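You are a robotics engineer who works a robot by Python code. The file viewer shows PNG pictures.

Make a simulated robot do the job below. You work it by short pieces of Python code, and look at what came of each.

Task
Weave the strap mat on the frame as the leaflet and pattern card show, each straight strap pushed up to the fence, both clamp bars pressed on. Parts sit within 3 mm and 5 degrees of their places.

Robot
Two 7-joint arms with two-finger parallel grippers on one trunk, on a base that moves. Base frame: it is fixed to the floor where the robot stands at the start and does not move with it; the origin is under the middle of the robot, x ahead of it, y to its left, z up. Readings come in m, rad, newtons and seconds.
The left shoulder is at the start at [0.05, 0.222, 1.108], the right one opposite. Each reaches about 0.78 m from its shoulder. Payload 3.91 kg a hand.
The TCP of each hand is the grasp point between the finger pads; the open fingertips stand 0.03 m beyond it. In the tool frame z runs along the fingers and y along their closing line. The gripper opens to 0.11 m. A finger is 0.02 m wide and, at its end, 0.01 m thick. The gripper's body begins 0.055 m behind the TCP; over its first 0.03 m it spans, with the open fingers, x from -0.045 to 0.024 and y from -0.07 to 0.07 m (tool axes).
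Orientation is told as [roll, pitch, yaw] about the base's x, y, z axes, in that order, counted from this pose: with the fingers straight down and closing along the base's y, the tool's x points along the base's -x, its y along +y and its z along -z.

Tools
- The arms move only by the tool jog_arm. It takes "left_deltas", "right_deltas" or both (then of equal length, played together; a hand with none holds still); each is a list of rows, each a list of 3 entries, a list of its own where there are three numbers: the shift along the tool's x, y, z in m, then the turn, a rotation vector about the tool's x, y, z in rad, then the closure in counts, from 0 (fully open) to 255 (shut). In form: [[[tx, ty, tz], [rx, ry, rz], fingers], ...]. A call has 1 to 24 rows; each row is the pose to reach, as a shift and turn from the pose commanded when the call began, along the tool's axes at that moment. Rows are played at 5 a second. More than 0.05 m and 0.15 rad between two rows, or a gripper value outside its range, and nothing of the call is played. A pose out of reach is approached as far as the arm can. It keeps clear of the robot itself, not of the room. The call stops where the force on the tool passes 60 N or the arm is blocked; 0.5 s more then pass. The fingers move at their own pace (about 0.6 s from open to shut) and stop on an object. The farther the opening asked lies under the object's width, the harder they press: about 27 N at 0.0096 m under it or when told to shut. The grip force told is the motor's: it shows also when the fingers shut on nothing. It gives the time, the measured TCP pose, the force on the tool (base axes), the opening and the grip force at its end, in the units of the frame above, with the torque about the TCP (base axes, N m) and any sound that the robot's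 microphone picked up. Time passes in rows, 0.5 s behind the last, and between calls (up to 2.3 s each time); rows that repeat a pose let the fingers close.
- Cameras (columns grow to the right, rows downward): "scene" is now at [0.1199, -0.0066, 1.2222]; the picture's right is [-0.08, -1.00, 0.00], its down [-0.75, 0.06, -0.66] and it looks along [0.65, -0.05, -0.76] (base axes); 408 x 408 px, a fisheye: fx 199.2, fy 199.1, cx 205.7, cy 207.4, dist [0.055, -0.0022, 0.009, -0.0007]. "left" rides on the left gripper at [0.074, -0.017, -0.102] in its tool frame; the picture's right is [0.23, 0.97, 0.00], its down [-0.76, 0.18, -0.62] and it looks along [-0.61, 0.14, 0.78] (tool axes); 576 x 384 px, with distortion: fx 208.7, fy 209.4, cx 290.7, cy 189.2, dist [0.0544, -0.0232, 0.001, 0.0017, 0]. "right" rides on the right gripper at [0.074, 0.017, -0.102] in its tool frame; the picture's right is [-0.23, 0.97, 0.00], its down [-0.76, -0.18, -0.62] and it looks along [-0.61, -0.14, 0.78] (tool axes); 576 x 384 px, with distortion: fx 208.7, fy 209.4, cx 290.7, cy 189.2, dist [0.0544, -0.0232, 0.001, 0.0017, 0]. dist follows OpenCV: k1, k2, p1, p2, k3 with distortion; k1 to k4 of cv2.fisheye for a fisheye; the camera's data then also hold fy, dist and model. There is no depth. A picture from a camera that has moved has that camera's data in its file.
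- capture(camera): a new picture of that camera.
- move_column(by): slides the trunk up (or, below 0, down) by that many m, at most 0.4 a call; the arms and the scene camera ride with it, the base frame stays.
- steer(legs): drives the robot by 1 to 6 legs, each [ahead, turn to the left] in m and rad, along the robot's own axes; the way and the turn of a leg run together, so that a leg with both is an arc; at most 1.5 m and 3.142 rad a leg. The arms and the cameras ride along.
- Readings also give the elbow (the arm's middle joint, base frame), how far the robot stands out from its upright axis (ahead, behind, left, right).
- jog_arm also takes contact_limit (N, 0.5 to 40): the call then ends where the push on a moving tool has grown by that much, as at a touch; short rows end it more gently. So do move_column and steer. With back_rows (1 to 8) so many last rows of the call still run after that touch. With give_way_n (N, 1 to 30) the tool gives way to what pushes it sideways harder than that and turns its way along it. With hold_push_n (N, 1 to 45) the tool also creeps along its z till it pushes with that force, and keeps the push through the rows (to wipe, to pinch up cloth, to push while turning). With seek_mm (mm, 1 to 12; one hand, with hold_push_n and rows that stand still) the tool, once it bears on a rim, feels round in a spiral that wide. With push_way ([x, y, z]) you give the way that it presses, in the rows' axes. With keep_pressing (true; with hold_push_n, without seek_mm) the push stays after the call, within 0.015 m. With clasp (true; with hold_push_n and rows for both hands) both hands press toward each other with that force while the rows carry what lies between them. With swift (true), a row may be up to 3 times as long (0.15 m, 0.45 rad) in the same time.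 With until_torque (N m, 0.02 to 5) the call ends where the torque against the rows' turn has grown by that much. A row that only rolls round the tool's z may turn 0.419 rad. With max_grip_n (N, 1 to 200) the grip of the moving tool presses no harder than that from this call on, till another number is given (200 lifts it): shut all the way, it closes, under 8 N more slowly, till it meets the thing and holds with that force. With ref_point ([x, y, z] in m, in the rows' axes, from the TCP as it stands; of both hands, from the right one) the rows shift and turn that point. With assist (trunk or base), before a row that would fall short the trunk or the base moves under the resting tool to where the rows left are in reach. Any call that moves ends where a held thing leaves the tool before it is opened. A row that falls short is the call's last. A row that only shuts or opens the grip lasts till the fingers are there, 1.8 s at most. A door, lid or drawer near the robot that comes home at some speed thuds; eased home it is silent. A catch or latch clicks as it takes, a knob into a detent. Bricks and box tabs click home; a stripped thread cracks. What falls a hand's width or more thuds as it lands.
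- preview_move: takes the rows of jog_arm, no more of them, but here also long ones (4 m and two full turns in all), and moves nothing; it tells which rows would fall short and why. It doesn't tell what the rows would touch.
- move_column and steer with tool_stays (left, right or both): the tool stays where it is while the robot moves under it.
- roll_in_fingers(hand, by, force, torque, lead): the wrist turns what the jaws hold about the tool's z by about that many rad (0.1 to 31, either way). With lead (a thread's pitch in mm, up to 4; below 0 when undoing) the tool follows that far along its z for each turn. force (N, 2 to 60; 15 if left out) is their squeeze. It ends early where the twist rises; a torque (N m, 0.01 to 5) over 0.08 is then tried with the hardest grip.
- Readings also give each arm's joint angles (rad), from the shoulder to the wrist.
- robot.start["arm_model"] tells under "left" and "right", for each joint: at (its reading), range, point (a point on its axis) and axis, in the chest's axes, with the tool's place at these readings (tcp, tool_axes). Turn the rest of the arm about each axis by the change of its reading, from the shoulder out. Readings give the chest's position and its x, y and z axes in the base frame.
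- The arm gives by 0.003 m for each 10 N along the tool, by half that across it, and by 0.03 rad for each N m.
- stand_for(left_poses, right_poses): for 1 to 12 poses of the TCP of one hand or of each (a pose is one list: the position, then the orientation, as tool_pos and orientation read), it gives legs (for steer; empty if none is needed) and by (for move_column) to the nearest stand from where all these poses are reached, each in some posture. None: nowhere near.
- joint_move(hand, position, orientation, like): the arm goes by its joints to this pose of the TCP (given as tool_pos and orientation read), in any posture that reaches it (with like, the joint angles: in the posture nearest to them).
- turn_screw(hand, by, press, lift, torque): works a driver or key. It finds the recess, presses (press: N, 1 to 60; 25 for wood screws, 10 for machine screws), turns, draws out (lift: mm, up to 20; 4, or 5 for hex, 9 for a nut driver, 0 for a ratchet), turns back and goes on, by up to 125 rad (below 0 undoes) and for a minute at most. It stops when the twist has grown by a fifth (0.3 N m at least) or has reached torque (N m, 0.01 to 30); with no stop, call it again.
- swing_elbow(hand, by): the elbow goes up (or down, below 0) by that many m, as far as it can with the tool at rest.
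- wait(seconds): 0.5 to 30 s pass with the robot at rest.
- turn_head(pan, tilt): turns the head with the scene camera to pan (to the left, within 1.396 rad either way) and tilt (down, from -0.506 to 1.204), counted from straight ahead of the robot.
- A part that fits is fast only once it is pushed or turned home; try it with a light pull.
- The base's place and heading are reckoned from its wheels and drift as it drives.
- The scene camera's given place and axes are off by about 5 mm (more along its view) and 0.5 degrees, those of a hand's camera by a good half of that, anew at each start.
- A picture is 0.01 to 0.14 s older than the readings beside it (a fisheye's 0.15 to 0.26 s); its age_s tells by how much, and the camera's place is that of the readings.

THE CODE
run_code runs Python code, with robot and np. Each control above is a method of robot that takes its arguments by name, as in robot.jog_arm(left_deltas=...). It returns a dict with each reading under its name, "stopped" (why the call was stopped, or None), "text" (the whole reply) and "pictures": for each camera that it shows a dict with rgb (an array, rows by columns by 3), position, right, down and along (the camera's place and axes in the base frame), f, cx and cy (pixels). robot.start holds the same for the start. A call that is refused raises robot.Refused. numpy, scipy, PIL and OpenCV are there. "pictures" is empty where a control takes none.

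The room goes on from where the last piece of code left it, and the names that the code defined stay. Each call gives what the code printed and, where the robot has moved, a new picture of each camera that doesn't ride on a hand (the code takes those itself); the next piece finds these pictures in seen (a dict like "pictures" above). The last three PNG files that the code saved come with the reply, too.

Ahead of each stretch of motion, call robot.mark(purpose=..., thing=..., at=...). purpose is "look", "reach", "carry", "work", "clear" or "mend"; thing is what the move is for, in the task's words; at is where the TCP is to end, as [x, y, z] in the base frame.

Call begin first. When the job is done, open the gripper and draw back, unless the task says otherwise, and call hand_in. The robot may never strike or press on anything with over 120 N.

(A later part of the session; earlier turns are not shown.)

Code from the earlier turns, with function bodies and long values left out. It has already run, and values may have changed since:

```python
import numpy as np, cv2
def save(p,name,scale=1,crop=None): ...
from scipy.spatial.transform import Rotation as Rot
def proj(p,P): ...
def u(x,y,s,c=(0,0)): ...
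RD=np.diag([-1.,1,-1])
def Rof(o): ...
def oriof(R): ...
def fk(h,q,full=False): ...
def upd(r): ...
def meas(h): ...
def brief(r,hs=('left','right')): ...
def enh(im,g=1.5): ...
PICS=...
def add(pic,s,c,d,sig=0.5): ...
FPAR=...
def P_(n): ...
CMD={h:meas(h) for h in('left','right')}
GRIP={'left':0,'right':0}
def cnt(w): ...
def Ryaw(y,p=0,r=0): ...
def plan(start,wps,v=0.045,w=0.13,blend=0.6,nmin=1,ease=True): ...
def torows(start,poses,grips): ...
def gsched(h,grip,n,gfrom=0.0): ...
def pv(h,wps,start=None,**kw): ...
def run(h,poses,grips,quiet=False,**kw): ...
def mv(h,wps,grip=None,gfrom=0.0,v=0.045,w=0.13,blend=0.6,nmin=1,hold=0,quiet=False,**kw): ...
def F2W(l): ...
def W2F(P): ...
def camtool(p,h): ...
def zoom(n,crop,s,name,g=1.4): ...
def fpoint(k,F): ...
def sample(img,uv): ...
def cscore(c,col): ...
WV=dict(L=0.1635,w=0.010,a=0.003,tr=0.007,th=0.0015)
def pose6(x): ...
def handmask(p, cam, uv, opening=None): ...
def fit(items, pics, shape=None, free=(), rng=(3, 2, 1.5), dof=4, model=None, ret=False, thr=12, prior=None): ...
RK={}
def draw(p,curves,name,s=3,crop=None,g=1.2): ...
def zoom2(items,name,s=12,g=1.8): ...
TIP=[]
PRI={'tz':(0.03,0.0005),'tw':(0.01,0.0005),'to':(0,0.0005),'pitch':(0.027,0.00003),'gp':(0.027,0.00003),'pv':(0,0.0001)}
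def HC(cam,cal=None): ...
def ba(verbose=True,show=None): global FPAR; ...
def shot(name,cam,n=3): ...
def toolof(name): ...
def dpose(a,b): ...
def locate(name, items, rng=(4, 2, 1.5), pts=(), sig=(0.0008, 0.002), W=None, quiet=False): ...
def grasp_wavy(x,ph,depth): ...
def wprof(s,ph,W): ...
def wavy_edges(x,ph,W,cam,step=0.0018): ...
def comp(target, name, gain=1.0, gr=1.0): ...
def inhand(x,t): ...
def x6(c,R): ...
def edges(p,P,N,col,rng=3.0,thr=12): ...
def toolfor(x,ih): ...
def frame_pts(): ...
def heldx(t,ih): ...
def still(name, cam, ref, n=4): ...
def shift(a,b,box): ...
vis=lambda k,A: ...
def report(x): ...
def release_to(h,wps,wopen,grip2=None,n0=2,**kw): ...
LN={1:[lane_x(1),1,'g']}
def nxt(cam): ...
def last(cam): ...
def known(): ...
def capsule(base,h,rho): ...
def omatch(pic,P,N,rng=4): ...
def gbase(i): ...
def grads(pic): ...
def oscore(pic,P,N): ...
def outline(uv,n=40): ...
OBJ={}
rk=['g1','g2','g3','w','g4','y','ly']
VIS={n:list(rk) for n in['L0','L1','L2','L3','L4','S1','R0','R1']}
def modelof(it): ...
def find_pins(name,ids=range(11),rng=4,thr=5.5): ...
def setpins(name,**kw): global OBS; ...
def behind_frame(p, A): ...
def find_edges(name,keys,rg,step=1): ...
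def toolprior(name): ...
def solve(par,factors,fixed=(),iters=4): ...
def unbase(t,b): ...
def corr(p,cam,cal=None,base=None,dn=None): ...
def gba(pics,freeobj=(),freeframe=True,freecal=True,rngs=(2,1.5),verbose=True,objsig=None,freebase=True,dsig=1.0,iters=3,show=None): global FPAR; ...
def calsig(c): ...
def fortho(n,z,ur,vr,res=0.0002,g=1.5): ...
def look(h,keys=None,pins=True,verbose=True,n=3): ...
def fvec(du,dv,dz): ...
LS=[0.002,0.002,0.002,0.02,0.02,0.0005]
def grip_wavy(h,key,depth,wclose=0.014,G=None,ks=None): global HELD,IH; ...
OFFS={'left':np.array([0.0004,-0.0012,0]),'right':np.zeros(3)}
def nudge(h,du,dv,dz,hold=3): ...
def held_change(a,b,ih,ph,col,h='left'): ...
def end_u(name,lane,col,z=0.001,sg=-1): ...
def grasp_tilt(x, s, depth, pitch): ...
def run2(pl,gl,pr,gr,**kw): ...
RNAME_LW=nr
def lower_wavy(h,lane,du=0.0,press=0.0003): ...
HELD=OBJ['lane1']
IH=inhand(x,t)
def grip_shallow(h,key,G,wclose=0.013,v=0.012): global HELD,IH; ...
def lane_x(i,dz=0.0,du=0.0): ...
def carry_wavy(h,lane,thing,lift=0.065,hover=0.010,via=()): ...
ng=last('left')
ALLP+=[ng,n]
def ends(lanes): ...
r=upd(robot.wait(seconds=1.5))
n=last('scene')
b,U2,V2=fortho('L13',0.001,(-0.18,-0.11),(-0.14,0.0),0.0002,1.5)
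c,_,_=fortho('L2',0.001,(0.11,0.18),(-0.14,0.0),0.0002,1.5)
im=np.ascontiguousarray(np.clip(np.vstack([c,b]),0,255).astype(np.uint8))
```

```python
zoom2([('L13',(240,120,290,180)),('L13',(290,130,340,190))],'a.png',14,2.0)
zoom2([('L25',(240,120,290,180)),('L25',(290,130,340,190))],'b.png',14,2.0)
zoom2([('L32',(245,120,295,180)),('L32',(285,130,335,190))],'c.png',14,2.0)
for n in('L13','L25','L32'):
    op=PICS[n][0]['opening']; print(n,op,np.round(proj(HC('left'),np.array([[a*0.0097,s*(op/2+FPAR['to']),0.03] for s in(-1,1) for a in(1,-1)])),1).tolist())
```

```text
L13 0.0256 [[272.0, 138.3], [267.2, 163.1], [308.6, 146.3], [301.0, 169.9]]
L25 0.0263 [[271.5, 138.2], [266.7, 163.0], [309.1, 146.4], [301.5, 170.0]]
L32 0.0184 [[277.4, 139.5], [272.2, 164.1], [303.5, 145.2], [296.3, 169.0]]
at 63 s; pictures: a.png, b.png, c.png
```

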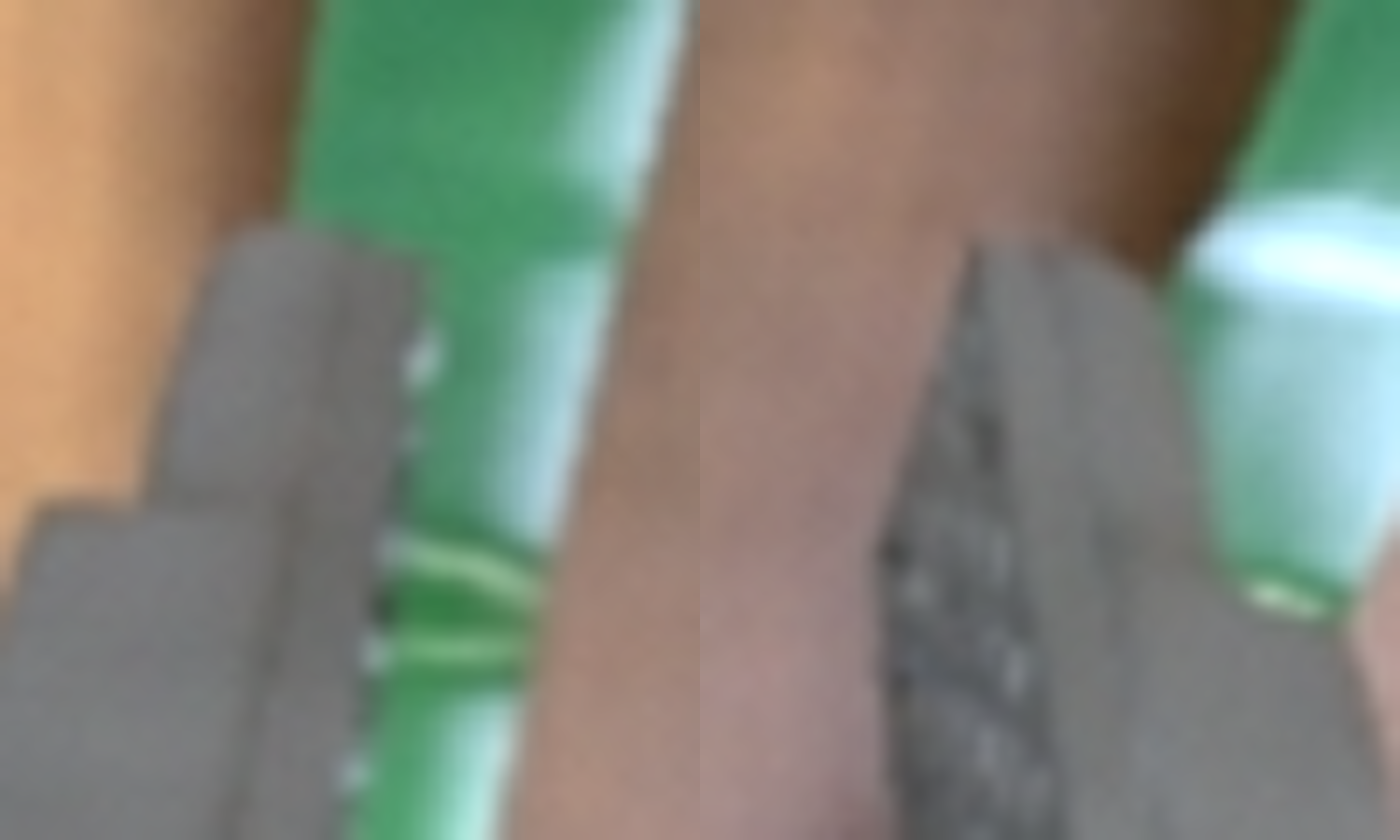

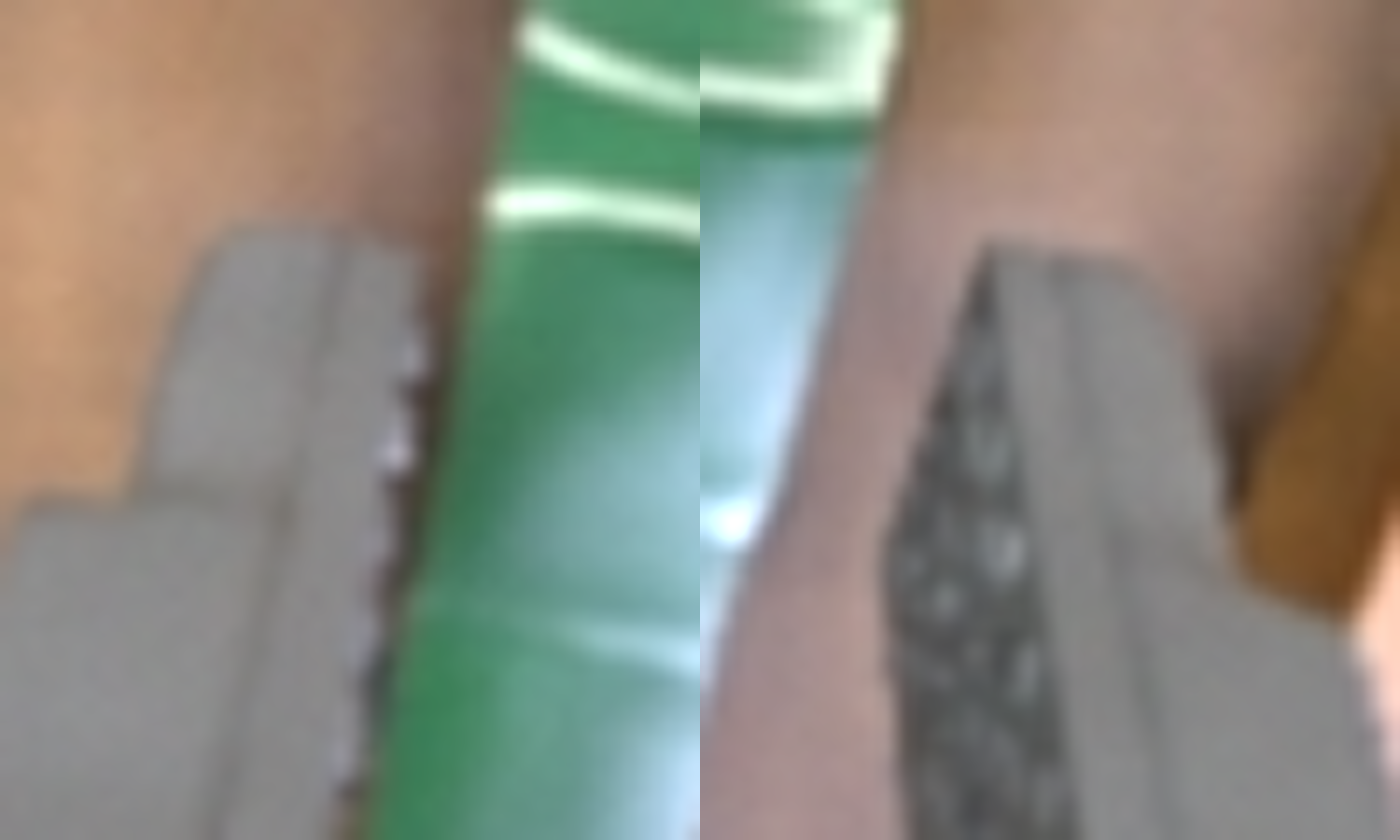

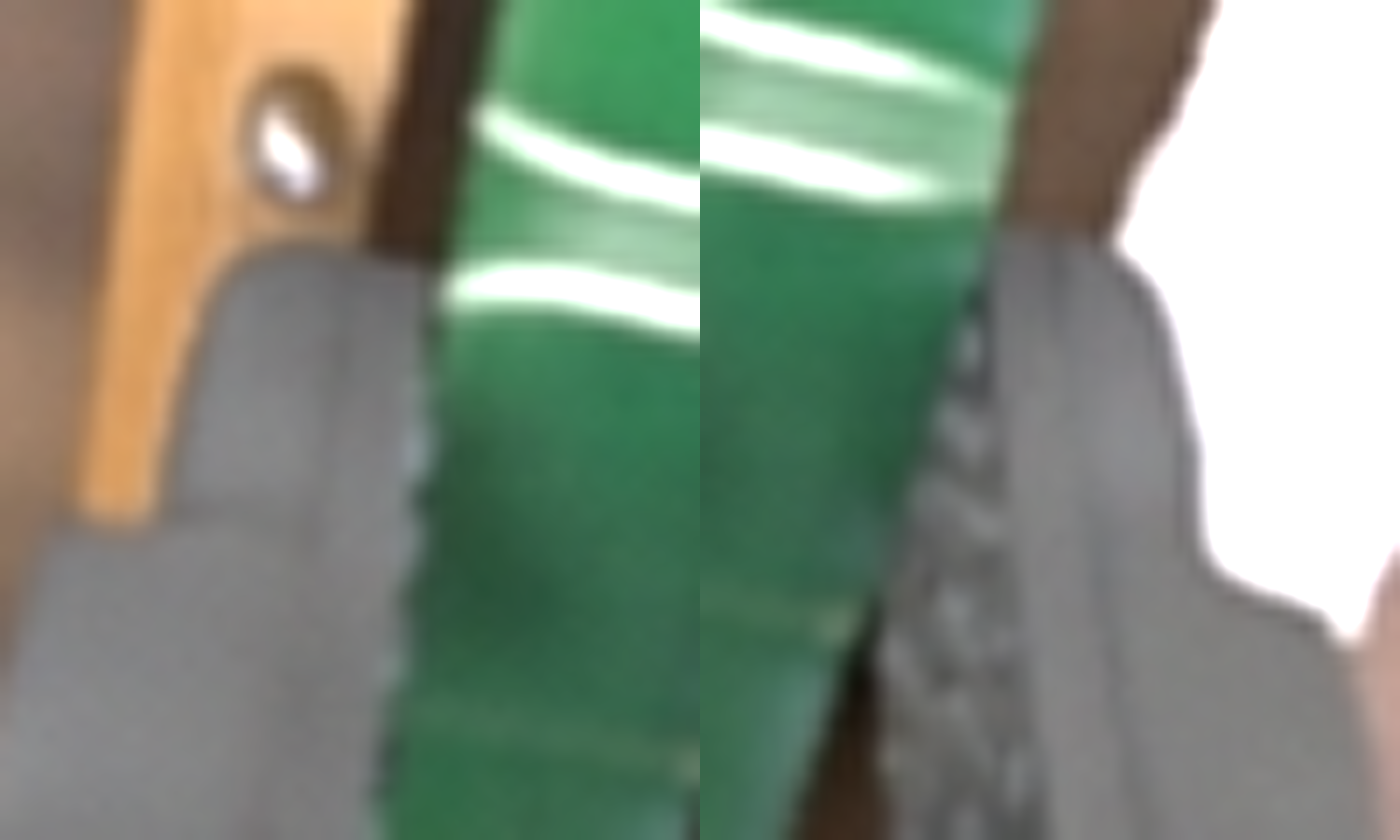

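```python
for n,c1,c2,lst in [('L13',(240,120),(290,130),[(428,262),(272,243),(178,545)]),('L25',(240,120),(290,130),[(421,260),(283,245),(184,548)])]:
    op=PICS[n][0]['opening']
    TIP+=[('left',op,1,-1,np.array(u(*lst[0],14,c1))),('left',op,1,1,np.array(u(*lst[1],14,c2))),('left',op,-1,1,np.array(u(*lst[2],14,c2)))]
PRI['to']=(0,0.002); PRI['tz']=(0.03,0.0002)
zoom2([(RNAME_LW,(235,140,285,200)),(RNAME_LW,(290,130,340,190))],'a.png',14,3.0)
FREE=rk+['lane1old','lane1','lane3','lane5','lane7']; SIG={'lane%s'%i:[0.004,0.004,0.006,0.02,0.02,0.0005] for i in(1,2,3,4,5,6,7,8,'1old')}
ALLP+=['L32']
sd=gba(ALLP,FREE,objsig=SIG,rngs=(2,1.5),show=['L32'])
print([np.round(proj(HC(cam),[a*FPAR['tw'],s*(op/2+FPAR['to']),FPAR['tz']])-q,1).tolist() for cam,op,a,s,q in TIP])
t=toolof('L32'); print('tip in frame',W2F(t[0]+t[1]@np.array([0,0.017,0.03]))*1000)
```

```text
x=0.5668(0.3) y=-0.0798(0.2) yaw=0.0797(0.7) z=0.8222(0.6) pitch=0.0270(0.0) gp=0.0271(0.0) gv=-0.1126(0.1) gz=0.0011(0.3) pu=0.1432(0.1) pz=0.0023(0.3) pv=-0.0001(0.1) cu=0.1567(0.1) cv=0.1226(0.2) cz=0.0104(0.4) ri=0.1394(0.1) ro=0.1763(0.2) vl=0.1480(0.2) vr=0.1360(0.3) li=0.1642(0.2) lv=0.1080(0.3) lz=0.0008(0.5) fi=0.1362(0.3) fz=0.0083(0.4) flz=-0.0132(0.7) gi=-0.1073(0.6) tz=0.0300(0.2) tw=0.0096(0.1) to=0.0007(0.1)
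scene [-0.6 -1.6  1.5  0.2  2.7  7.5 -0.  -0.  -0.   0.  -0.  -0.   0.   0. ] 
   sd [0.8 0.9 0.9 1.8 1.7 1.7 0.1 0.  0.1 0.1 0.1 0.1 0.  0. ]
left [ 1.6  1.4  3.7  0.7  5.7 -1.5 -0.   0.  -0.   0.   0.   0.  -0.   0. ] 
   sd [0.1 0.2 0.5 0.4 0.6 0.6 0.1 0.  0.1 0.1 0.1 0.  0.  0. ]
right [ 3.2 -1.9 -2.2 -0.9 -0.9  1.8  0.   0.   0.   0.   0.   0.  -0.   0. ] 
   sd [0.2 0.3 0.6 1.2 1.2 1.1 0.1 0.  0.1 0.1 0.1 0.1 0.  0. ]
bias {'g': -0.06, 'w': 0.03, 'y': -0.05, 'b': 0.0, 'r': 0.0} {'g': 0.01, 'w': 0.09, 'y': 0.03, 'b': 0.0, 'r': 0.0}
L32 D [ 0.6 -0.3  0.4 -1.  -0.5  2.4] pts:4/1.00 ly:46/0.32 lane1:116/0.34 lane3:156/0.36 lane5:159/0.33 lane7:88/0.16
     true-read [ 0.7 -0.5 -1.4 -0.8 -0.5  2.8] true-cmd [ 1.4 -0.9  2.5 -2.2 -1.8 -3.1] sd [0.2 0.1 0.2 0.6 0.8 0.6]
g1 [ 0.5311  0.3074  0.7916  0.0748 -0.0004 -0.0009] frame [ -4.8 388.8 -30.6] [-4.9 -0.4 -0.9] sd [0.3 0.2 0.5 0.8 0.3 0.5]
g2 [0.5338 0.2723 0.7917 0.0761 0.0003 0.0003] frame [ -4.9 353.6 -30.5] [-3.6  0.3  0.3] sd [0.3 0.2 0.5 0.9 0.4 0.5]
g3 [0.5366 0.2373 0.7918 0.0765 0.0004 0.0001] frame [ -4.9 318.5 -30.4] [-3.2  0.4  0.1] sd [0.3 0.2 0.5 0.9 0.4 0.5]
w [ 0.5393  0.2022  0.7918  0.0767 -0.0001 -0.0004] frame [ -5.  283.3 -30.4] [-3.  -0.1 -0.4] sd [0.3 0.2 0.5 0.8 0.3 0.5]
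g4 [0.542  0.1673 0.7916 0.0773 0.0007 0.0007] frame [ -5.  248.3 -30.6] [-2.4  0.7  0.7] sd [0.3 0.2 0.5 0.7 0.3 0.5]
y [ 0.5438  0.1174  0.7916  0.0701 -0.0002 -0.0009] frame [ -7.2 198.4 -30.7] [-9.6 -0.2 -0.9] sd [0.3 0.2 0.5 0.7 0.3 0.5]
ly [ 0.6476  0.4485  0.7822  0.0722 -0.0008 -0.0005] frame [122.6 520.2 -40.1] [-7.5 -0.8 -0.5] sd [0.4 0.3 0.6 1.1 0.4 0.5]
lane1old [0.5586 0.0143 0.8243 0.0765 0.0035 0.0002] frame [-0.7 94.4  2.1] [-3.2  3.5  0.2] sd [0.3 0.2 0.5 0.8 0.5 0.5]
lane1 [ 0.5599  0.0145  0.8236  0.0798 -0.0009  0.0003] frame [ 0.7 94.6  1.4] [ 0.1 -0.9  0.3] sd [0.3 0.2 0.5 1.2 0.8 0.5]
lane3 [ 0.5631 -0.0392  0.8233  0.0797 -0.0008 -0.    ] frame [-0.5 40.8  1.1] [ 0.  -0.8 -0. ] sd [0.3 0.2 0.5 0.8 0.5 0.5]
lane5 [ 0.5685 -0.0933  0.8234  0.0785 -0.0009 -0.0004] frame [  0.6 -13.6   1.1] [-1.2 -0.9 -0.4] sd [0.3 0.2 0.5 0.8 0.7 0.5]
lane7 [ 0.5719 -0.1474  0.8232  0.0745 -0.0073 -0.0004] frame [ -0.3 -67.8   1. ] [-5.2 -7.3 -0.4] sd [0.3 0.2 0.5 1.  1.  0.5]
[[-0.5, 0.4], [0.0, -1.5], [-0.7, -0.3], [0.0, -0.1], [-0.0, 0.5], [0.1, -0.1], [0.1, -0.0], [0.4, -0.4], [0.5, -0.1], [0.4, -0.2], [-0.3, 1.1], [0.5, -0.1], [0.1, -0.3], [-0.3, 1.0]]
tip in frame [ 15.3314 -77.966    0.9237]
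at 63 s; pictures: a.png
```

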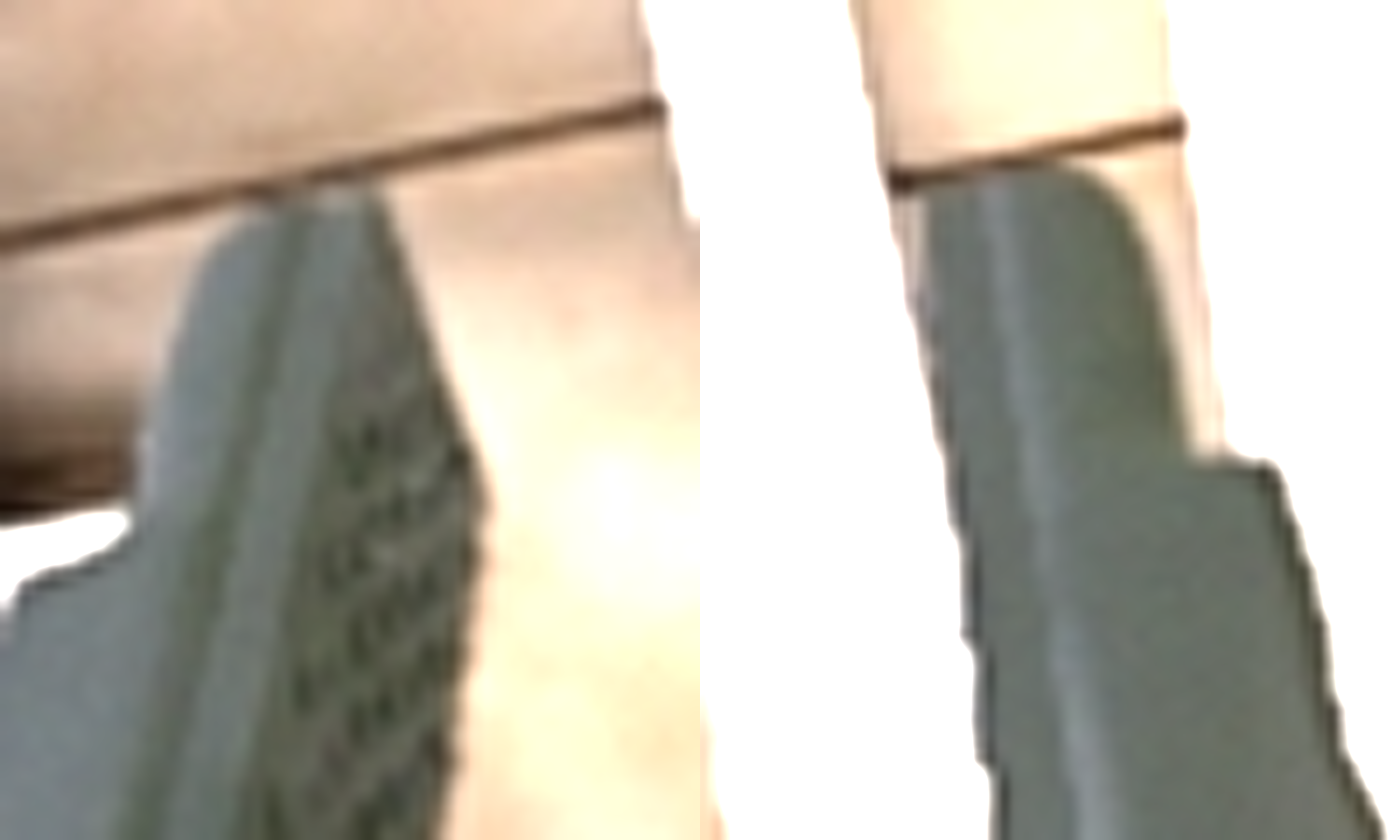

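```python
X2,_=fit({'h':OBJ['g4']},['L30'],dof=[1,3]); x=X2['h']; x[4:]=0; IH=inhand(x,toolof('L30')); print(IH[0]); report(heldx(toolof('L32'),IH))
c0=CMD['left']; C=(c0[0]+fvec(-0.0005,0.0002,0.0030),c0[1])
robot.mark(purpose='clear',thing='green wavy strap in lane 8',at=C[0].tolist())
r=run('left',[C]*5,[GRIP['left']]*2+[cnt(0.0235)]*3)
n=look('left'); t=toolof(n); report(heldx(t,IH))
X2,_=fit({'h':[lane_x(8,du=0.0003),-1,'g']},[n],dof=[0,1,3]); report(X2['h'])
ends(((1,'g'),(3,'g'),(5,'y'),(7,'w'),(8,'g')))
zoom(n,(220,60,380,230),6,'a.png',1.3)
```

```text
fit: {'L30': (84, 0.26)} {}
[ 0.0146 -0.      0.0274]
  in frame mm [  0.7 -95.    3.5] mrad [-2.4 -2.2 -1.2]
t 64.3 stopped: None base [0.2059, 0.0021, 0.001] chest [0.2072, 0.0006, 1.1051]
  left [0.5884, -0.1724, 0.8546] [0.001, 0.006, 0.079] F [-0.3, -0.5, -0.3] T [0.0, -0.01, -0.02] open 0.0235 grip 0.0 
    q [1.587, -0.344, -1.824, 1.1, -1.433, 1.347, -1.635] elbow [0.5289, 0.1037, 1.1034]
  >> left joints allow a turn about the tool's z of: [1.222, -4.538]
   rows 5 err mm [ 0.8 -0.2  1. ] mrad [-2.1  7.7 -1.8]
L33 D [-0.1 -1.2  0.3 -0.4 -1.1  2. ] pts:4/1.28 g1:6/0.49 ly:50/0.25 lane1:117/0.37 lane3:159/0.34 lane5:155/0.30 lane7:93/0.19
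     true-read [ 0.6 -0.6 -1.1 -0.6 -0.4  0.9] true-cmd [ 1.4 -0.8 -0.1 -2.7  7.3 -0.9] sd [0.1 0.  0.1 0.4 0.6 0.5]
  in frame mm [ -0.  -94.7   4. ] mrad [-0.2  6.9 -1. ]
fit: {'L33': (94, 0.23)} {}
  in frame mm [ -0. -95.   1.] mrad [0.4 0.  0. ]
front ends {1: -161.89, 3: -163.22, 5: -162.72, 7: -163.44, 8: -162.78}
at 64 s; pictures: scene, a.png
```

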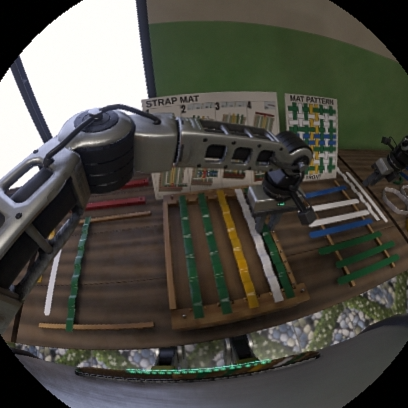

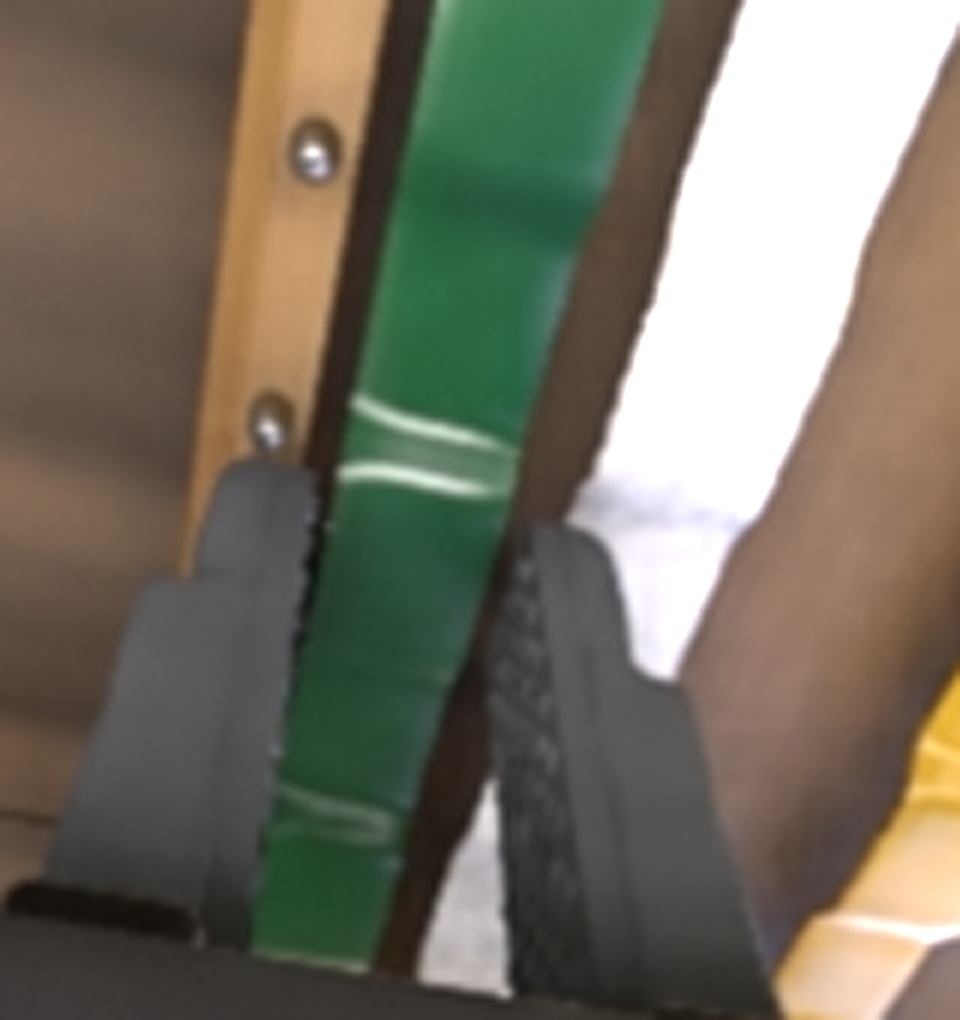

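```python
LN[8]=OBJ['lane8']=[X2['h'],-1,'g']; OBJ['lane7'][0][4]=0; FREE.append('lane8')
G=grasp_wavy(OBJ['g1'][0],-1,0.0025); c0=CMD['left']
robot.mark(purpose='reach',thing='green wavy strap for lane 6',at=G[0].tolist())
poses=plan(c0,[(c0[0]+[0,0,0.035],c0[1],0.02),(np.array([*G[0][:2],c0[0][2]+0.035]),G[1]),(G[0]+[0,0,0.02],G[1],0.025)],blend=0.5)
r=run('left',poses,[GRIP['left']]*2+[cnt(0.027)]*(len(poses)-2))
n=look('left'); ALLP+=[n]
```

```text
t 67.9 stopped: None base [0.2059, 0.0021, 0.003] chest [0.2071, 0.0002, 1.1074]
  left [0.5461, 0.3086, 0.8409] [0.003, 0.006, 0.079] F [-0.3, 0.4, 0.0] T [0.0, 0.06, 0.0] open 0.0262 grip 0.1 
    q [1.798, 1.299, -2.112, 2.157, -1.698, 1.272, -2.201] elbow [0.3545, 0.5026, 1.1175]
  >> left joints allow a turn about the tool's z of: [0.698, -5.061]
   rows 16 err mm [ 1.6  0.2 -0.4] mrad [2.5 6.2 4.2]
L34 D [ 0.1  0.2  1.1  0.7  1.1 -2.8] g1:127/0.40 ly:154/0.18
     true-read [-0.1  1.3  0.3  0.3 -0.2 -3.6] true-cmd [ 1.4  1.5 -0.1  2.8  6.   0.6] sd [0.2 0.2 0.2 1.1 1.1 0.7]
at 68 s; pictures: scene
```

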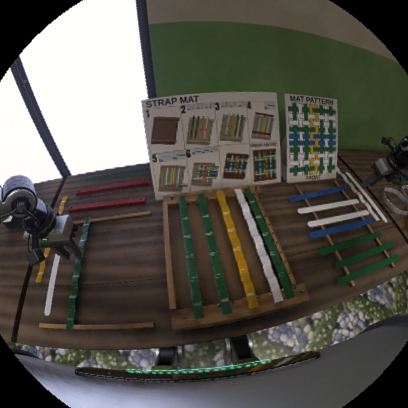

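```python
def measure_held(h,key,keys=None):
    global HELD,IH
    HELD=OBJ[key]; RK.pop(key,None); OBJ['held']=[HELD[0].copy(),HELD[1],HELD[2]]
    n=look(h,keys,verbose=False); VIS[n]=VIS[n]+['held']
    gba([n],['held'],freeframe=False,freecal=False,freebase=False,objsig={'held':[0.0002,0.002,0.0001,0.02,0.0002,0.0002]},rngs=(3,2,1.5)); VIS[n].remove('held')
    t=toolof(n); print('moved',np.round((OBJ['held'][0]-HELD[0])*1000,1))
    IH=inhand(OBJ['held'][0],t); print('in hand',IH[0],Rot.from_matrix(RD.T@IH[1]).as_rotvec()); return t
def grip_shallow(h,key,G,wclose=0.013,v=0.012,keys=None):
    C=comp(G,last(h),1,0.7); r=mv(h,[C],v=v,blend=0.4)
    n=look(h,keys); e=dpose(toolof(n),G); print('aim',e)
    C2=(C[0]-np.array([0,0,e[2]/1000*(abs(e[2])>0.45)]),C[1])
    r=run(h,[C2]*3,[cnt(wclose)]*3)
    t=measure_held(h,key,None if keys is None else [k for k in keys if k!=key]); print('aim',dpose(t,G)); return r
r=grip_shallow('left','g1',G)
assert 0.017<r['left_opening']<0.021
hx=carry_wavy('left',6,'green wavy strap to lane 6')
```

```text
t 68.8 stopped: None base [0.2059, 0.0021, 0.001] chest [0.2072, 0.0002, 1.1074]
  left [0.5441, 0.307, 0.8208] [0.0, -0.004, 0.07] F [-1.0, -0.4, -0.1] T [-0.02, -0.04, -0.01] open 0.0262 grip 0.1 
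    q [1.747, 1.283, -2.129, 2.149, -1.751, 1.215, -2.187] elbow [0.3598, 0.502, 1.1147]
  >> left joints allow a turn about the tool's z of: [0.698, -5.061]
   rows 3 err mm [ 1.   0.1 -0.6] mrad [ 2.3  0.2 -4.4]
L35 D [-0.5  1.5  0.2 -0.7  0.3 -2.5] g1:109/0.43 ly:135/0.28
     true-read [ 0.4  1.   1.2  1.1  1.5 -2.9] true-cmd [ 1.4  1.1  0.6  3.4  1.7 -7.3] sd [0.2 0.1 0.2 1.1 1.1 0.7]
aim [-0.  -0.5  0.7  1.4 -2.5 -7.7]
t 69.8 stopped: None base [0.2059, 0.0021, 0.001] chest [0.2069, 0.0001, 1.1075]
  left [0.5442, 0.307, 0.8209] [0.0, -0.004, 0.07] F [0.1, -0.1, 2.5] T [-0.04, 0.01, 0.0] open 0.0187 grip 13.6 
    q [1.745, 1.281, -2.129, 2.149, -1.751, 1.215, -2.185] elbow [0.3598, 0.502, 1.1147]
  >> left joints allow a turn about the tool's z of: [0.698, -5.061]
   rows 3 err mm [1.1 0.1 0.2] mrad [ 2.3  0.2 -4.4]
L36 D [-0.3  0.6  0.8 -0.3  0.6 -0.8] ly:136/0.25 held:86/0.41
     true-read [ 0.6  0.3  1.8  2.   1.2 -0.8] true-cmd [ 1.6  0.3  2.   4.3  1.4 -5.1] sd [0.3 0.3 0.3 1.1 1.1 1. ]
held [ 0.5311  0.3064  0.7916  0.0763 -0.     -0.    ] frame [ -4.8 387.8 -30.6] [-3.4 -0.  -0. ] sd [0.2 0.2 0.1 1.4 0.2 0.2]
moved [ 0.  -1.1 -0.   1.5  0.3  0.9]
in hand [ 0.0138 -0.      0.0311] [-0.002   0.003   0.0071]
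aim [ 0.2 -1.2  1.4  2.3 -2.8 -5.6]
t 73.2 stopped: None base [0.2059, 0.0021, 0.001] chest [0.206, 0.0008, 1.1057]
  left [0.5845, -0.1197, 0.8656] [0.0, -0.004, 0.07] F [1.2, 0.2, -0.3] T [-0.03, -0.01, -0.04] open 0.0187 grip 13.5 
    q [1.653, -0.15, -1.833, 1.388, -1.442, 1.316, -1.559] elbow [0.5452, 0.1598, 1.1241]
  >> left joints allow a turn about the tool's z of: [1.396, -4.712]
   rows 15 err mm [ 1.  -0.7  1.3] mrad [-2.  -1.2 -2.6]
L37 D [ 0.2 -0.7  0.4 -2.6 -2.3  0.6] pts:8/0.53 ly:96/0.17 lane1:183/0.34 lane3:164/0.25 lane5:97/0.39 lane7:84/0.23 lane8:126/0.21
     true-read [-0.2 -0.1 -0.6 -1.3 -0.9  0.8] true-cmd [ 0.8 -0.8  0.6 -3.3 -2.1 -1.9] sd [0.1 0.  0.  0.3 0.5 0.3]
  in frame mm [  0.6 -41.2  11.6] mrad [-1.9 -1.8 -3.4]
fit: {'L37': (89, 0.21)} {}
  in frame mm [  0.9 -41.2  11.6] mrad [-3.9 -1.8 -3.4]
at 73 s; pictures: scene, a.png
```

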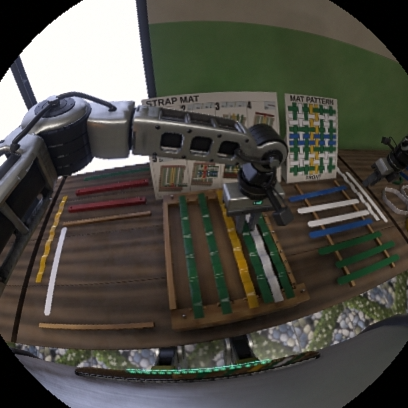

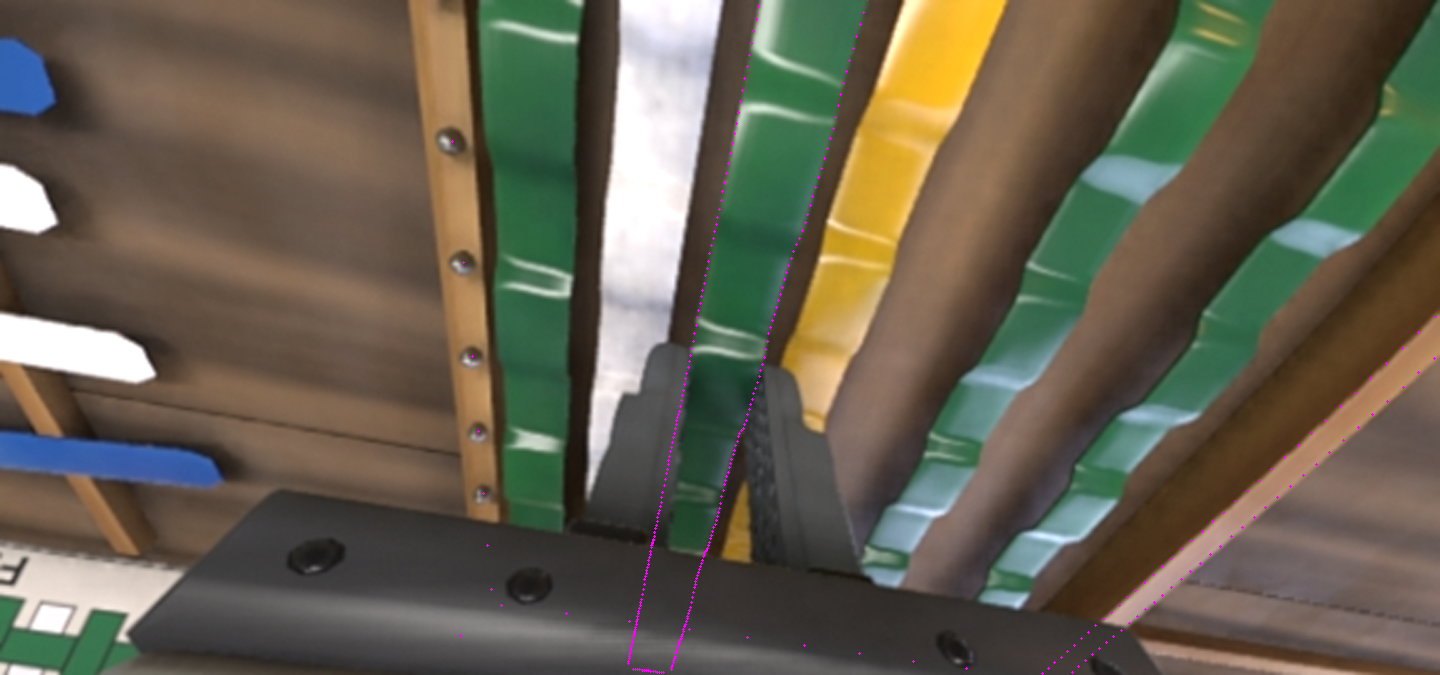

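```python
ALLP+=[last('left')]
hx=lower_wavy('left',6,du=0.0,press=0.0004)
ends(((1,'g'),(3,'g'),(5,'y'),(6,'g'),(7,'w'),(8,'g')))
```

```text
t 74.7 stopped: None base [0.2059, 0.0021, 0.001] chest [0.206, 0.0008, 1.1056]
  left [0.583, -0.1185, 0.8527] [0.0, 0.0, 0.074] F [-0.3, -0.3, 0.4] T [0.0, -0.11, 0.03] open 0.0187 grip 13.4 
    q [1.632, -0.154, -1.848, 1.382, -1.454, 1.302, -1.555] elbow [0.5521, 0.1582, 1.1195]
  >> left joints allow a turn about the tool's z of: [1.396, -4.712]
   rows 6 err mm [ 0.1 -0.1 -0.6] mrad [-4.6  1.4  0. ]
L38 D [-0.7 -1.  -1.6 -0.9 -2.4  0.5] pts:8/0.31 ly:88/0.16 lane1:160/0.39 lane3:160/0.33 lane5:88/0.43 lane7:79/0.30 lane8:119/0.38
     true-read [ 0.5 -0.6  1.3 -0.2 -1.8  0.1] true-cmd [ 0.6 -0.7  0.6 -4.7 -0.5  0.1] sd [0.1 0.  0.  0.3 0.5 0.3]
  in frame mm [ -0.2 -40.5   0.6] mrad [ 1.4  1.2 -2.3]
fit: {'L38': (90, 0.21)} {}
  in frame mm [ -0.1 -40.4   0.6] mrad [-1.5  1.2 -2.3]
front ends {1: -161.96, 3: -163.26, 5: -162.99, 6: -162.61, 7: -163.46, 8: -162.93}
at 75 s; pictures: scene
```

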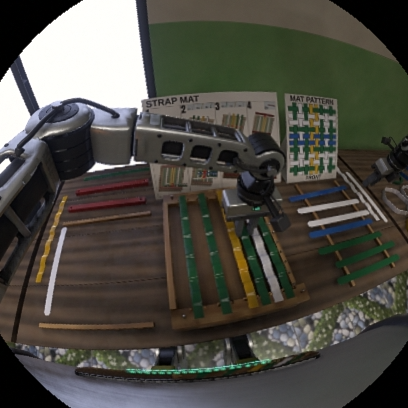

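```python
LN[6]=OBJ['lane6']=[lane_x(6,du=0.0001),-1,'g']; FREE.append('lane6')
G=grasp_wavy(OBJ['ly'][0],-1,0.0028); c0=CMD['left']
wps=[(c0[0]+[0,0,0.035],c0[1],0.02),(np.array([*G[0][:2],c0[0][2]+0.025]),G[1]),(G[0]+[0,0,0.025],G[1],0.025)]
pv('left',wps+[G])
robot.mark(purpose='reach',thing='yellow wavy strap for lane 4',at=G[0].tolist())
r=release_to('left',wps,0.0235,grip2=cnt(0.03),blend=0.5)
n=look('left'); save(PICS[n][0],'a.png',2)
ends(((1,'g'),(3,'g'),(5,'y'),(6,'g'),(7,'w'),(8,'g')))
```

```text
every row is in reach
t 79.6 stopped: None base [0.2059, 0.0021, 0.001] chest [0.2065, 0.0013, 1.1095]
  left [0.6625, 0.4489, 0.8371] [0.0, 0.0, 0.074] F [0.4, 0.7, -1.1] T [0.0, 0.01, -0.01] open 0.0307 grip 0.0 
    q [1.691, 1.166, -2.021, 1.41, -1.464, 1.243, -2.852] elbow [0.3886, 0.4875, 1.114]
  >> left joints allow a turn about the tool's z of: [0.175, -5.76]
   rows 20 err mm [ 1.4 -0.6  0.6] mrad [0.  0.  1.8]
L39 D [-0.1  1.2  0.7  1.9 -0.3 -4.8] ly:179/0.16
     true-read [-0.2  1.5  0.6  1.1  1.6 -4.8] true-cmd [ 1.2  0.9  1.2  1.1  1.6 -3. ] sd [0.5 0.2 0.3 1.3 1.4 0.6]
front ends {1: -162.68, 3: -164.07, 5: -163.81, 6: -163.5, 7: -164.25, 8: -163.67}
at 80 s; pictures: scene, a.png
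```

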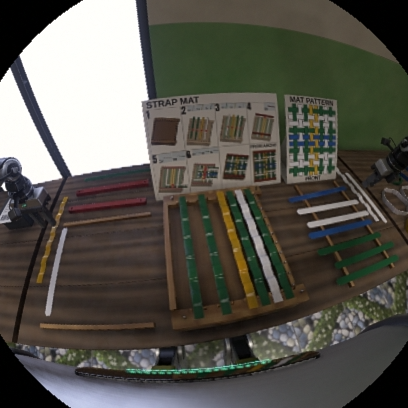

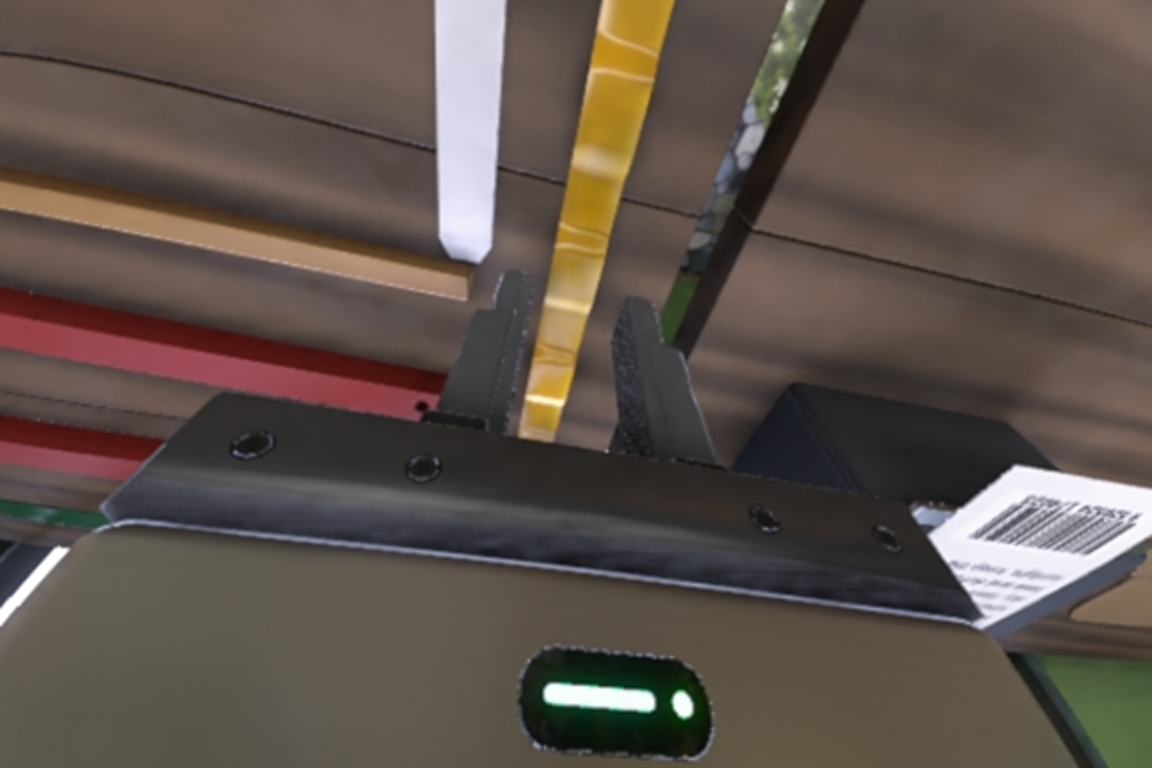

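```python
r=grip_shallow('left','ly',G,keys=['ly'])
assert 0.017<r['left_opening']<0.021
hx=carry_wavy('left',4,'yellow wavy strap to lane 4',lift=0.07,via=[(np.array([0.60,0.22,0.89]),Ryaw(0.078))])
n=nxt('scene'); still(n,'scene','S4',6); print([round(end_u(n,l,c),2) for l,c in((3,'g'),(5,'y'),(6,'g'))],'held',end_u(n,4,'y',z=W2F(hx[:3])[2]))
```

```text
t 80.9 stopped: None base [0.2059, 0.0021, 0.001] chest [0.2065, 0.0013, 1.1095]
  left [0.6598, 0.4487, 0.8109] [0.0, 0.0, 0.074] F [0.2, 0.4, 0.4] T [-0.01, 0.01, -0.04] open 0.0307 grip 0.1 
    q [1.628, 1.15, -2.028, 1.393, -1.471, 1.176, -2.85] elbow [0.3949, 0.4869, 1.1073]
  >> left joints allow a turn about the tool's z of: [0.175, -5.934]
   rows 3 err mm [-0.1  0.1  0.5] mrad [ 0.8  1.1 -0.2]
L40 D [-0.3  0.9  1.7  0.6  0.5 -3.6] ly:145/0.23
     true-read [ 0.5  0.8  0.7  1.5  0.4 -4.5] true-cmd [ 0.4  0.9  1.2  2.3  1.6 -4.7] sd [0.4 0.2 0.3 1.3 1.3 0.6]
aim [-0.8 -0.   0.1  1.5  0.4 -2.6]
t 81.8 stopped: None base [0.2059, 0.0021, 0.001] chest [0.2065, 0.0013, 1.1095]
  left [0.6598, 0.4486, 0.8109] [0.0, -0.002, 0.074] F [-0.2, 0.4, -0.6] T [-0.02, 0.01, -0.01] open 0.018 grip 15.7 
    q [1.628, 1.15, -2.028, 1.393, -1.471, 1.176, -2.85] elbow [0.3949, 0.4869, 1.1073]
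  >> left joints allow a turn about the tool's z of: [0.175, -5.934]
   rows 3 err mm [-0.1  0.   0.5] mrad [ 0.9 -0.9 -0.2]
L41 D [-0.2  0.   1.9 -0.  -1.2  0.4] held:88/0.19
     true-read [ 0.7  0.1  1.   0.7  0.6 -0.5] true-cmd [ 0.6  0.1  1.6  1.7 -0.3 -0.7] sd [0.4 0.5 0.3 1.4 1.4 1.4]
held [ 0.6476  0.4479  0.7821  0.0773 -0.     -0.    ] frame [122.5 519.6 -40.1] [-2.4 -0.  -0. ] sd [0.2 0.6 0.1 1.7 0.2 0.2]
moved [-0.  -0.6 -0.   5.2  0.8  0.5]
in hand [0.013  0.0001 0.0298] [-0.0008  0.0015  0.0038]
aim [-0.6 -0.8  0.4  0.9 -1.4  1.4]
t 85.7 stopped: None base [0.2059, 0.0021, 0.001] chest [0.2068, 0.0001, 1.1048]
  left [0.5791, -0.0654, 0.864] [0.0, 0.0, 0.074] F [0.3, 0.3, 0.4] T [0.01, 0.02, 0.0] open 0.018 grip 15.9 
    q [1.689, 0.024, -1.866, 1.607, -1.459, 1.276, -1.518] elbow [0.5508, 0.2115, 1.1351]
  >> left joints allow a turn about the tool's z of: [1.396, -4.887]
   rows 17 err mm [ 0.7 -0.1  1. ] mrad [-0.9  1.4 -1.9]
L42 D [-0.5 -0.3 -1.2 -2.2 -1.1 -1.3] pts:8/0.67 lane1:162/0.30 lane3:95/0.49 lane5:83/0.15 lane7:140/0.42 lane8:129/0.32 lane6:127/0.45
     true-read [-0.1  0.1 -0.7 -0.9 -2.2 -0.4] true-cmd [ 0.6 -0.1  0.3 -1.7 -0.7 -2.3] sd [0.1 0.1 0.  0.4 0.6 0.3]
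  in frame mm [ 0.5 13.6 11.3] mrad [-2.3 -0.6 -1.8]
fit: {'L42': (87, 0.03)} {}
  in frame mm [ 0.1 13.6 11.3] mrad [-4.  -0.6 -1.8]
[np.float64(-163.05), np.float64(-162.6), np.float64(-162.72)] held -162.26052422821522
at 86 s; pictures: scene, a.png
```

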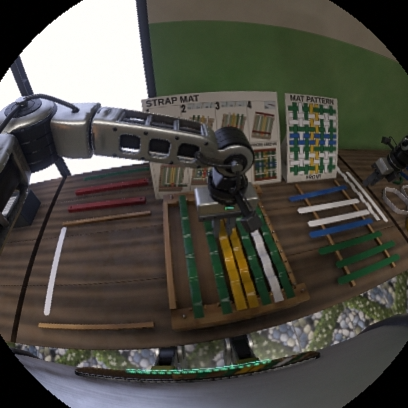

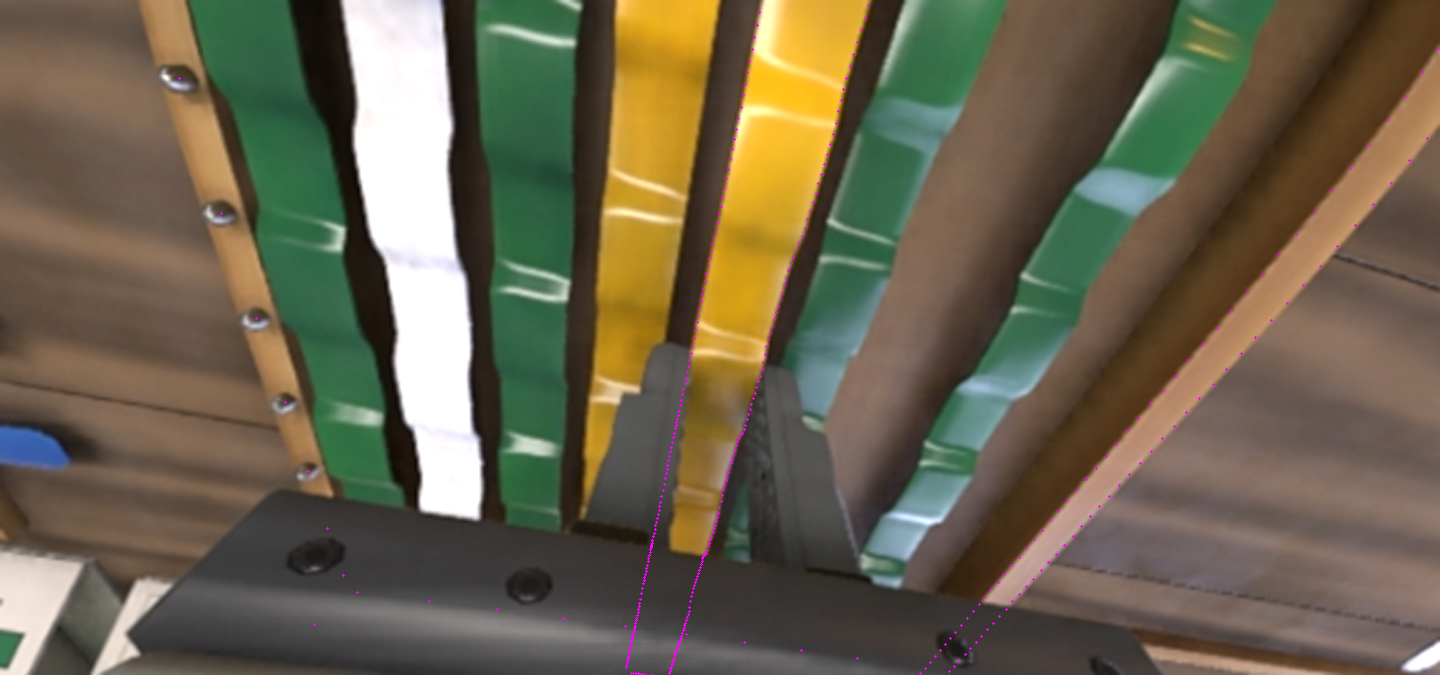

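```python
ALLP+=[last('left')]
hx=lower_wavy('left',4,du=0.0001,press=0.0004)
ends(((1,'g'),(3,'g'),(4,'y'),(5,'y'),(6,'g'),(7,'w'),(8,'g')))
```

```text
t 87.0 stopped: None base [0.2059, 0.0021, 0.001] chest [0.2068, 0.0001, 1.1048]
  left [0.5784, -0.0659, 0.8523] [0.0, -0.002, 0.074] F [0.7, 0.6, 2.5] T [0.02, 0.02, 0.02] open 0.018 grip 15.6 
    q [1.672, 0.021, -1.88, 1.604, -1.477, 1.262, -1.515] elbow [0.554, 0.2056, 1.1309]
  >> left joints allow a turn about the tool's z of: [1.396, -4.538]
   rows 6 err mm [ 0.3 -0.5 -0.1] mrad [-1.9 -1.1 -3.5]
L43 D [-0.2  0.8 -0.7 -2.4 -3.9  0.5] pts:8/1.10 lane1:159/0.22 lane3:87/0.55 lane5:78/0.12 lane7:130/0.56 lane8:117/0.42 lane6:118/0.41
     true-read [ 0.2  0.5  1.  -1.7 -1.1 -0.4] true-cmd [ 0.5  0.   0.9 -3.6 -2.2 -3.9] sd [0.1 0.1 0.  0.4 0.6 0.3]
  in frame mm [ 0.  13.6  1.2] mrad [-2.3 -1.5 -2.5]
fit: {'L43': (87, 0.03)} {}
  in frame mm [-0.4 13.6  1.2] mrad [-4.7 -1.5 -2.5]
front ends {1: -161.62, 3: -163.06, 4: -163.26, 5: -162.64, 6: -162.44, 7: -163.44, 8: -162.62}
at 87 s; pictures: scene
```

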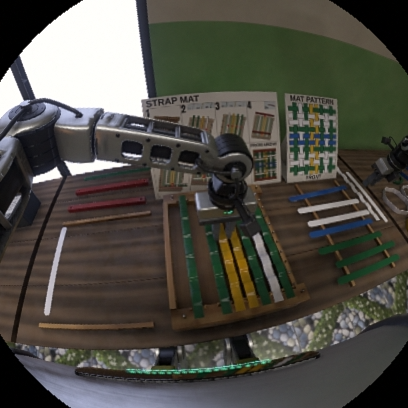

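```python
LN[4]=OBJ['lane4']=[lane_x(4,du=0.0),-1,'y']; FREE.append('lane4')
c0=CMD['left']; HB=(np.array([0.745,0.235,0.93]),Ryaw(0.04+np.pi/2))
wps=[(c0[0]+[0,0,0.035],c0[1],0.02),HB]
pv('left',wps)
robot.mark(purpose='reach',thing='near clamp bar',at=HB[0].tolist())
r=release_to('left',wps,0.0235,grip2=cnt(0.045),blend=0.5,w=0.14)
n=nxt('left'); shot(n,'left'); NB1=n; save(PICS[n][0],'a.png',2)
ends(((1,'g'),(3,'g'),(4,'y'),(5,'y'),(6,'g'),(7,'w'),(8,'g')))
```

```text
every row is in reach
t 90.9 stopped: None base [0.2059, 0.0021, 0.001] chest [0.207, 0.0001, 1.1085]
  left [0.7445, 0.2355, 0.9296] [-0.001, 0.003, 1.61] F [0.5, -0.4, 0.6] T [-0.03, 0.0, -0.04] open 0.0452 grip 0.1 
    q [1.799, 0.644, -1.916, 1.312, -1.337, 1.417, -0.911] elbow [0.503, 0.3872, 1.1576]
  >> left joints allow a turn about the tool's z of: [2.094, -4.014]
   rows 16 err mm [-0.5  0.5 -0.4] mrad [-3.  -1.1 -0.8]
front ends {1: -162.39, 3: -163.61, 4: -163.92, 5: -164.44, 6: -163.15, 7: -163.99, 8: -163.35}
at 91 s; pictures: scene, a.png
```

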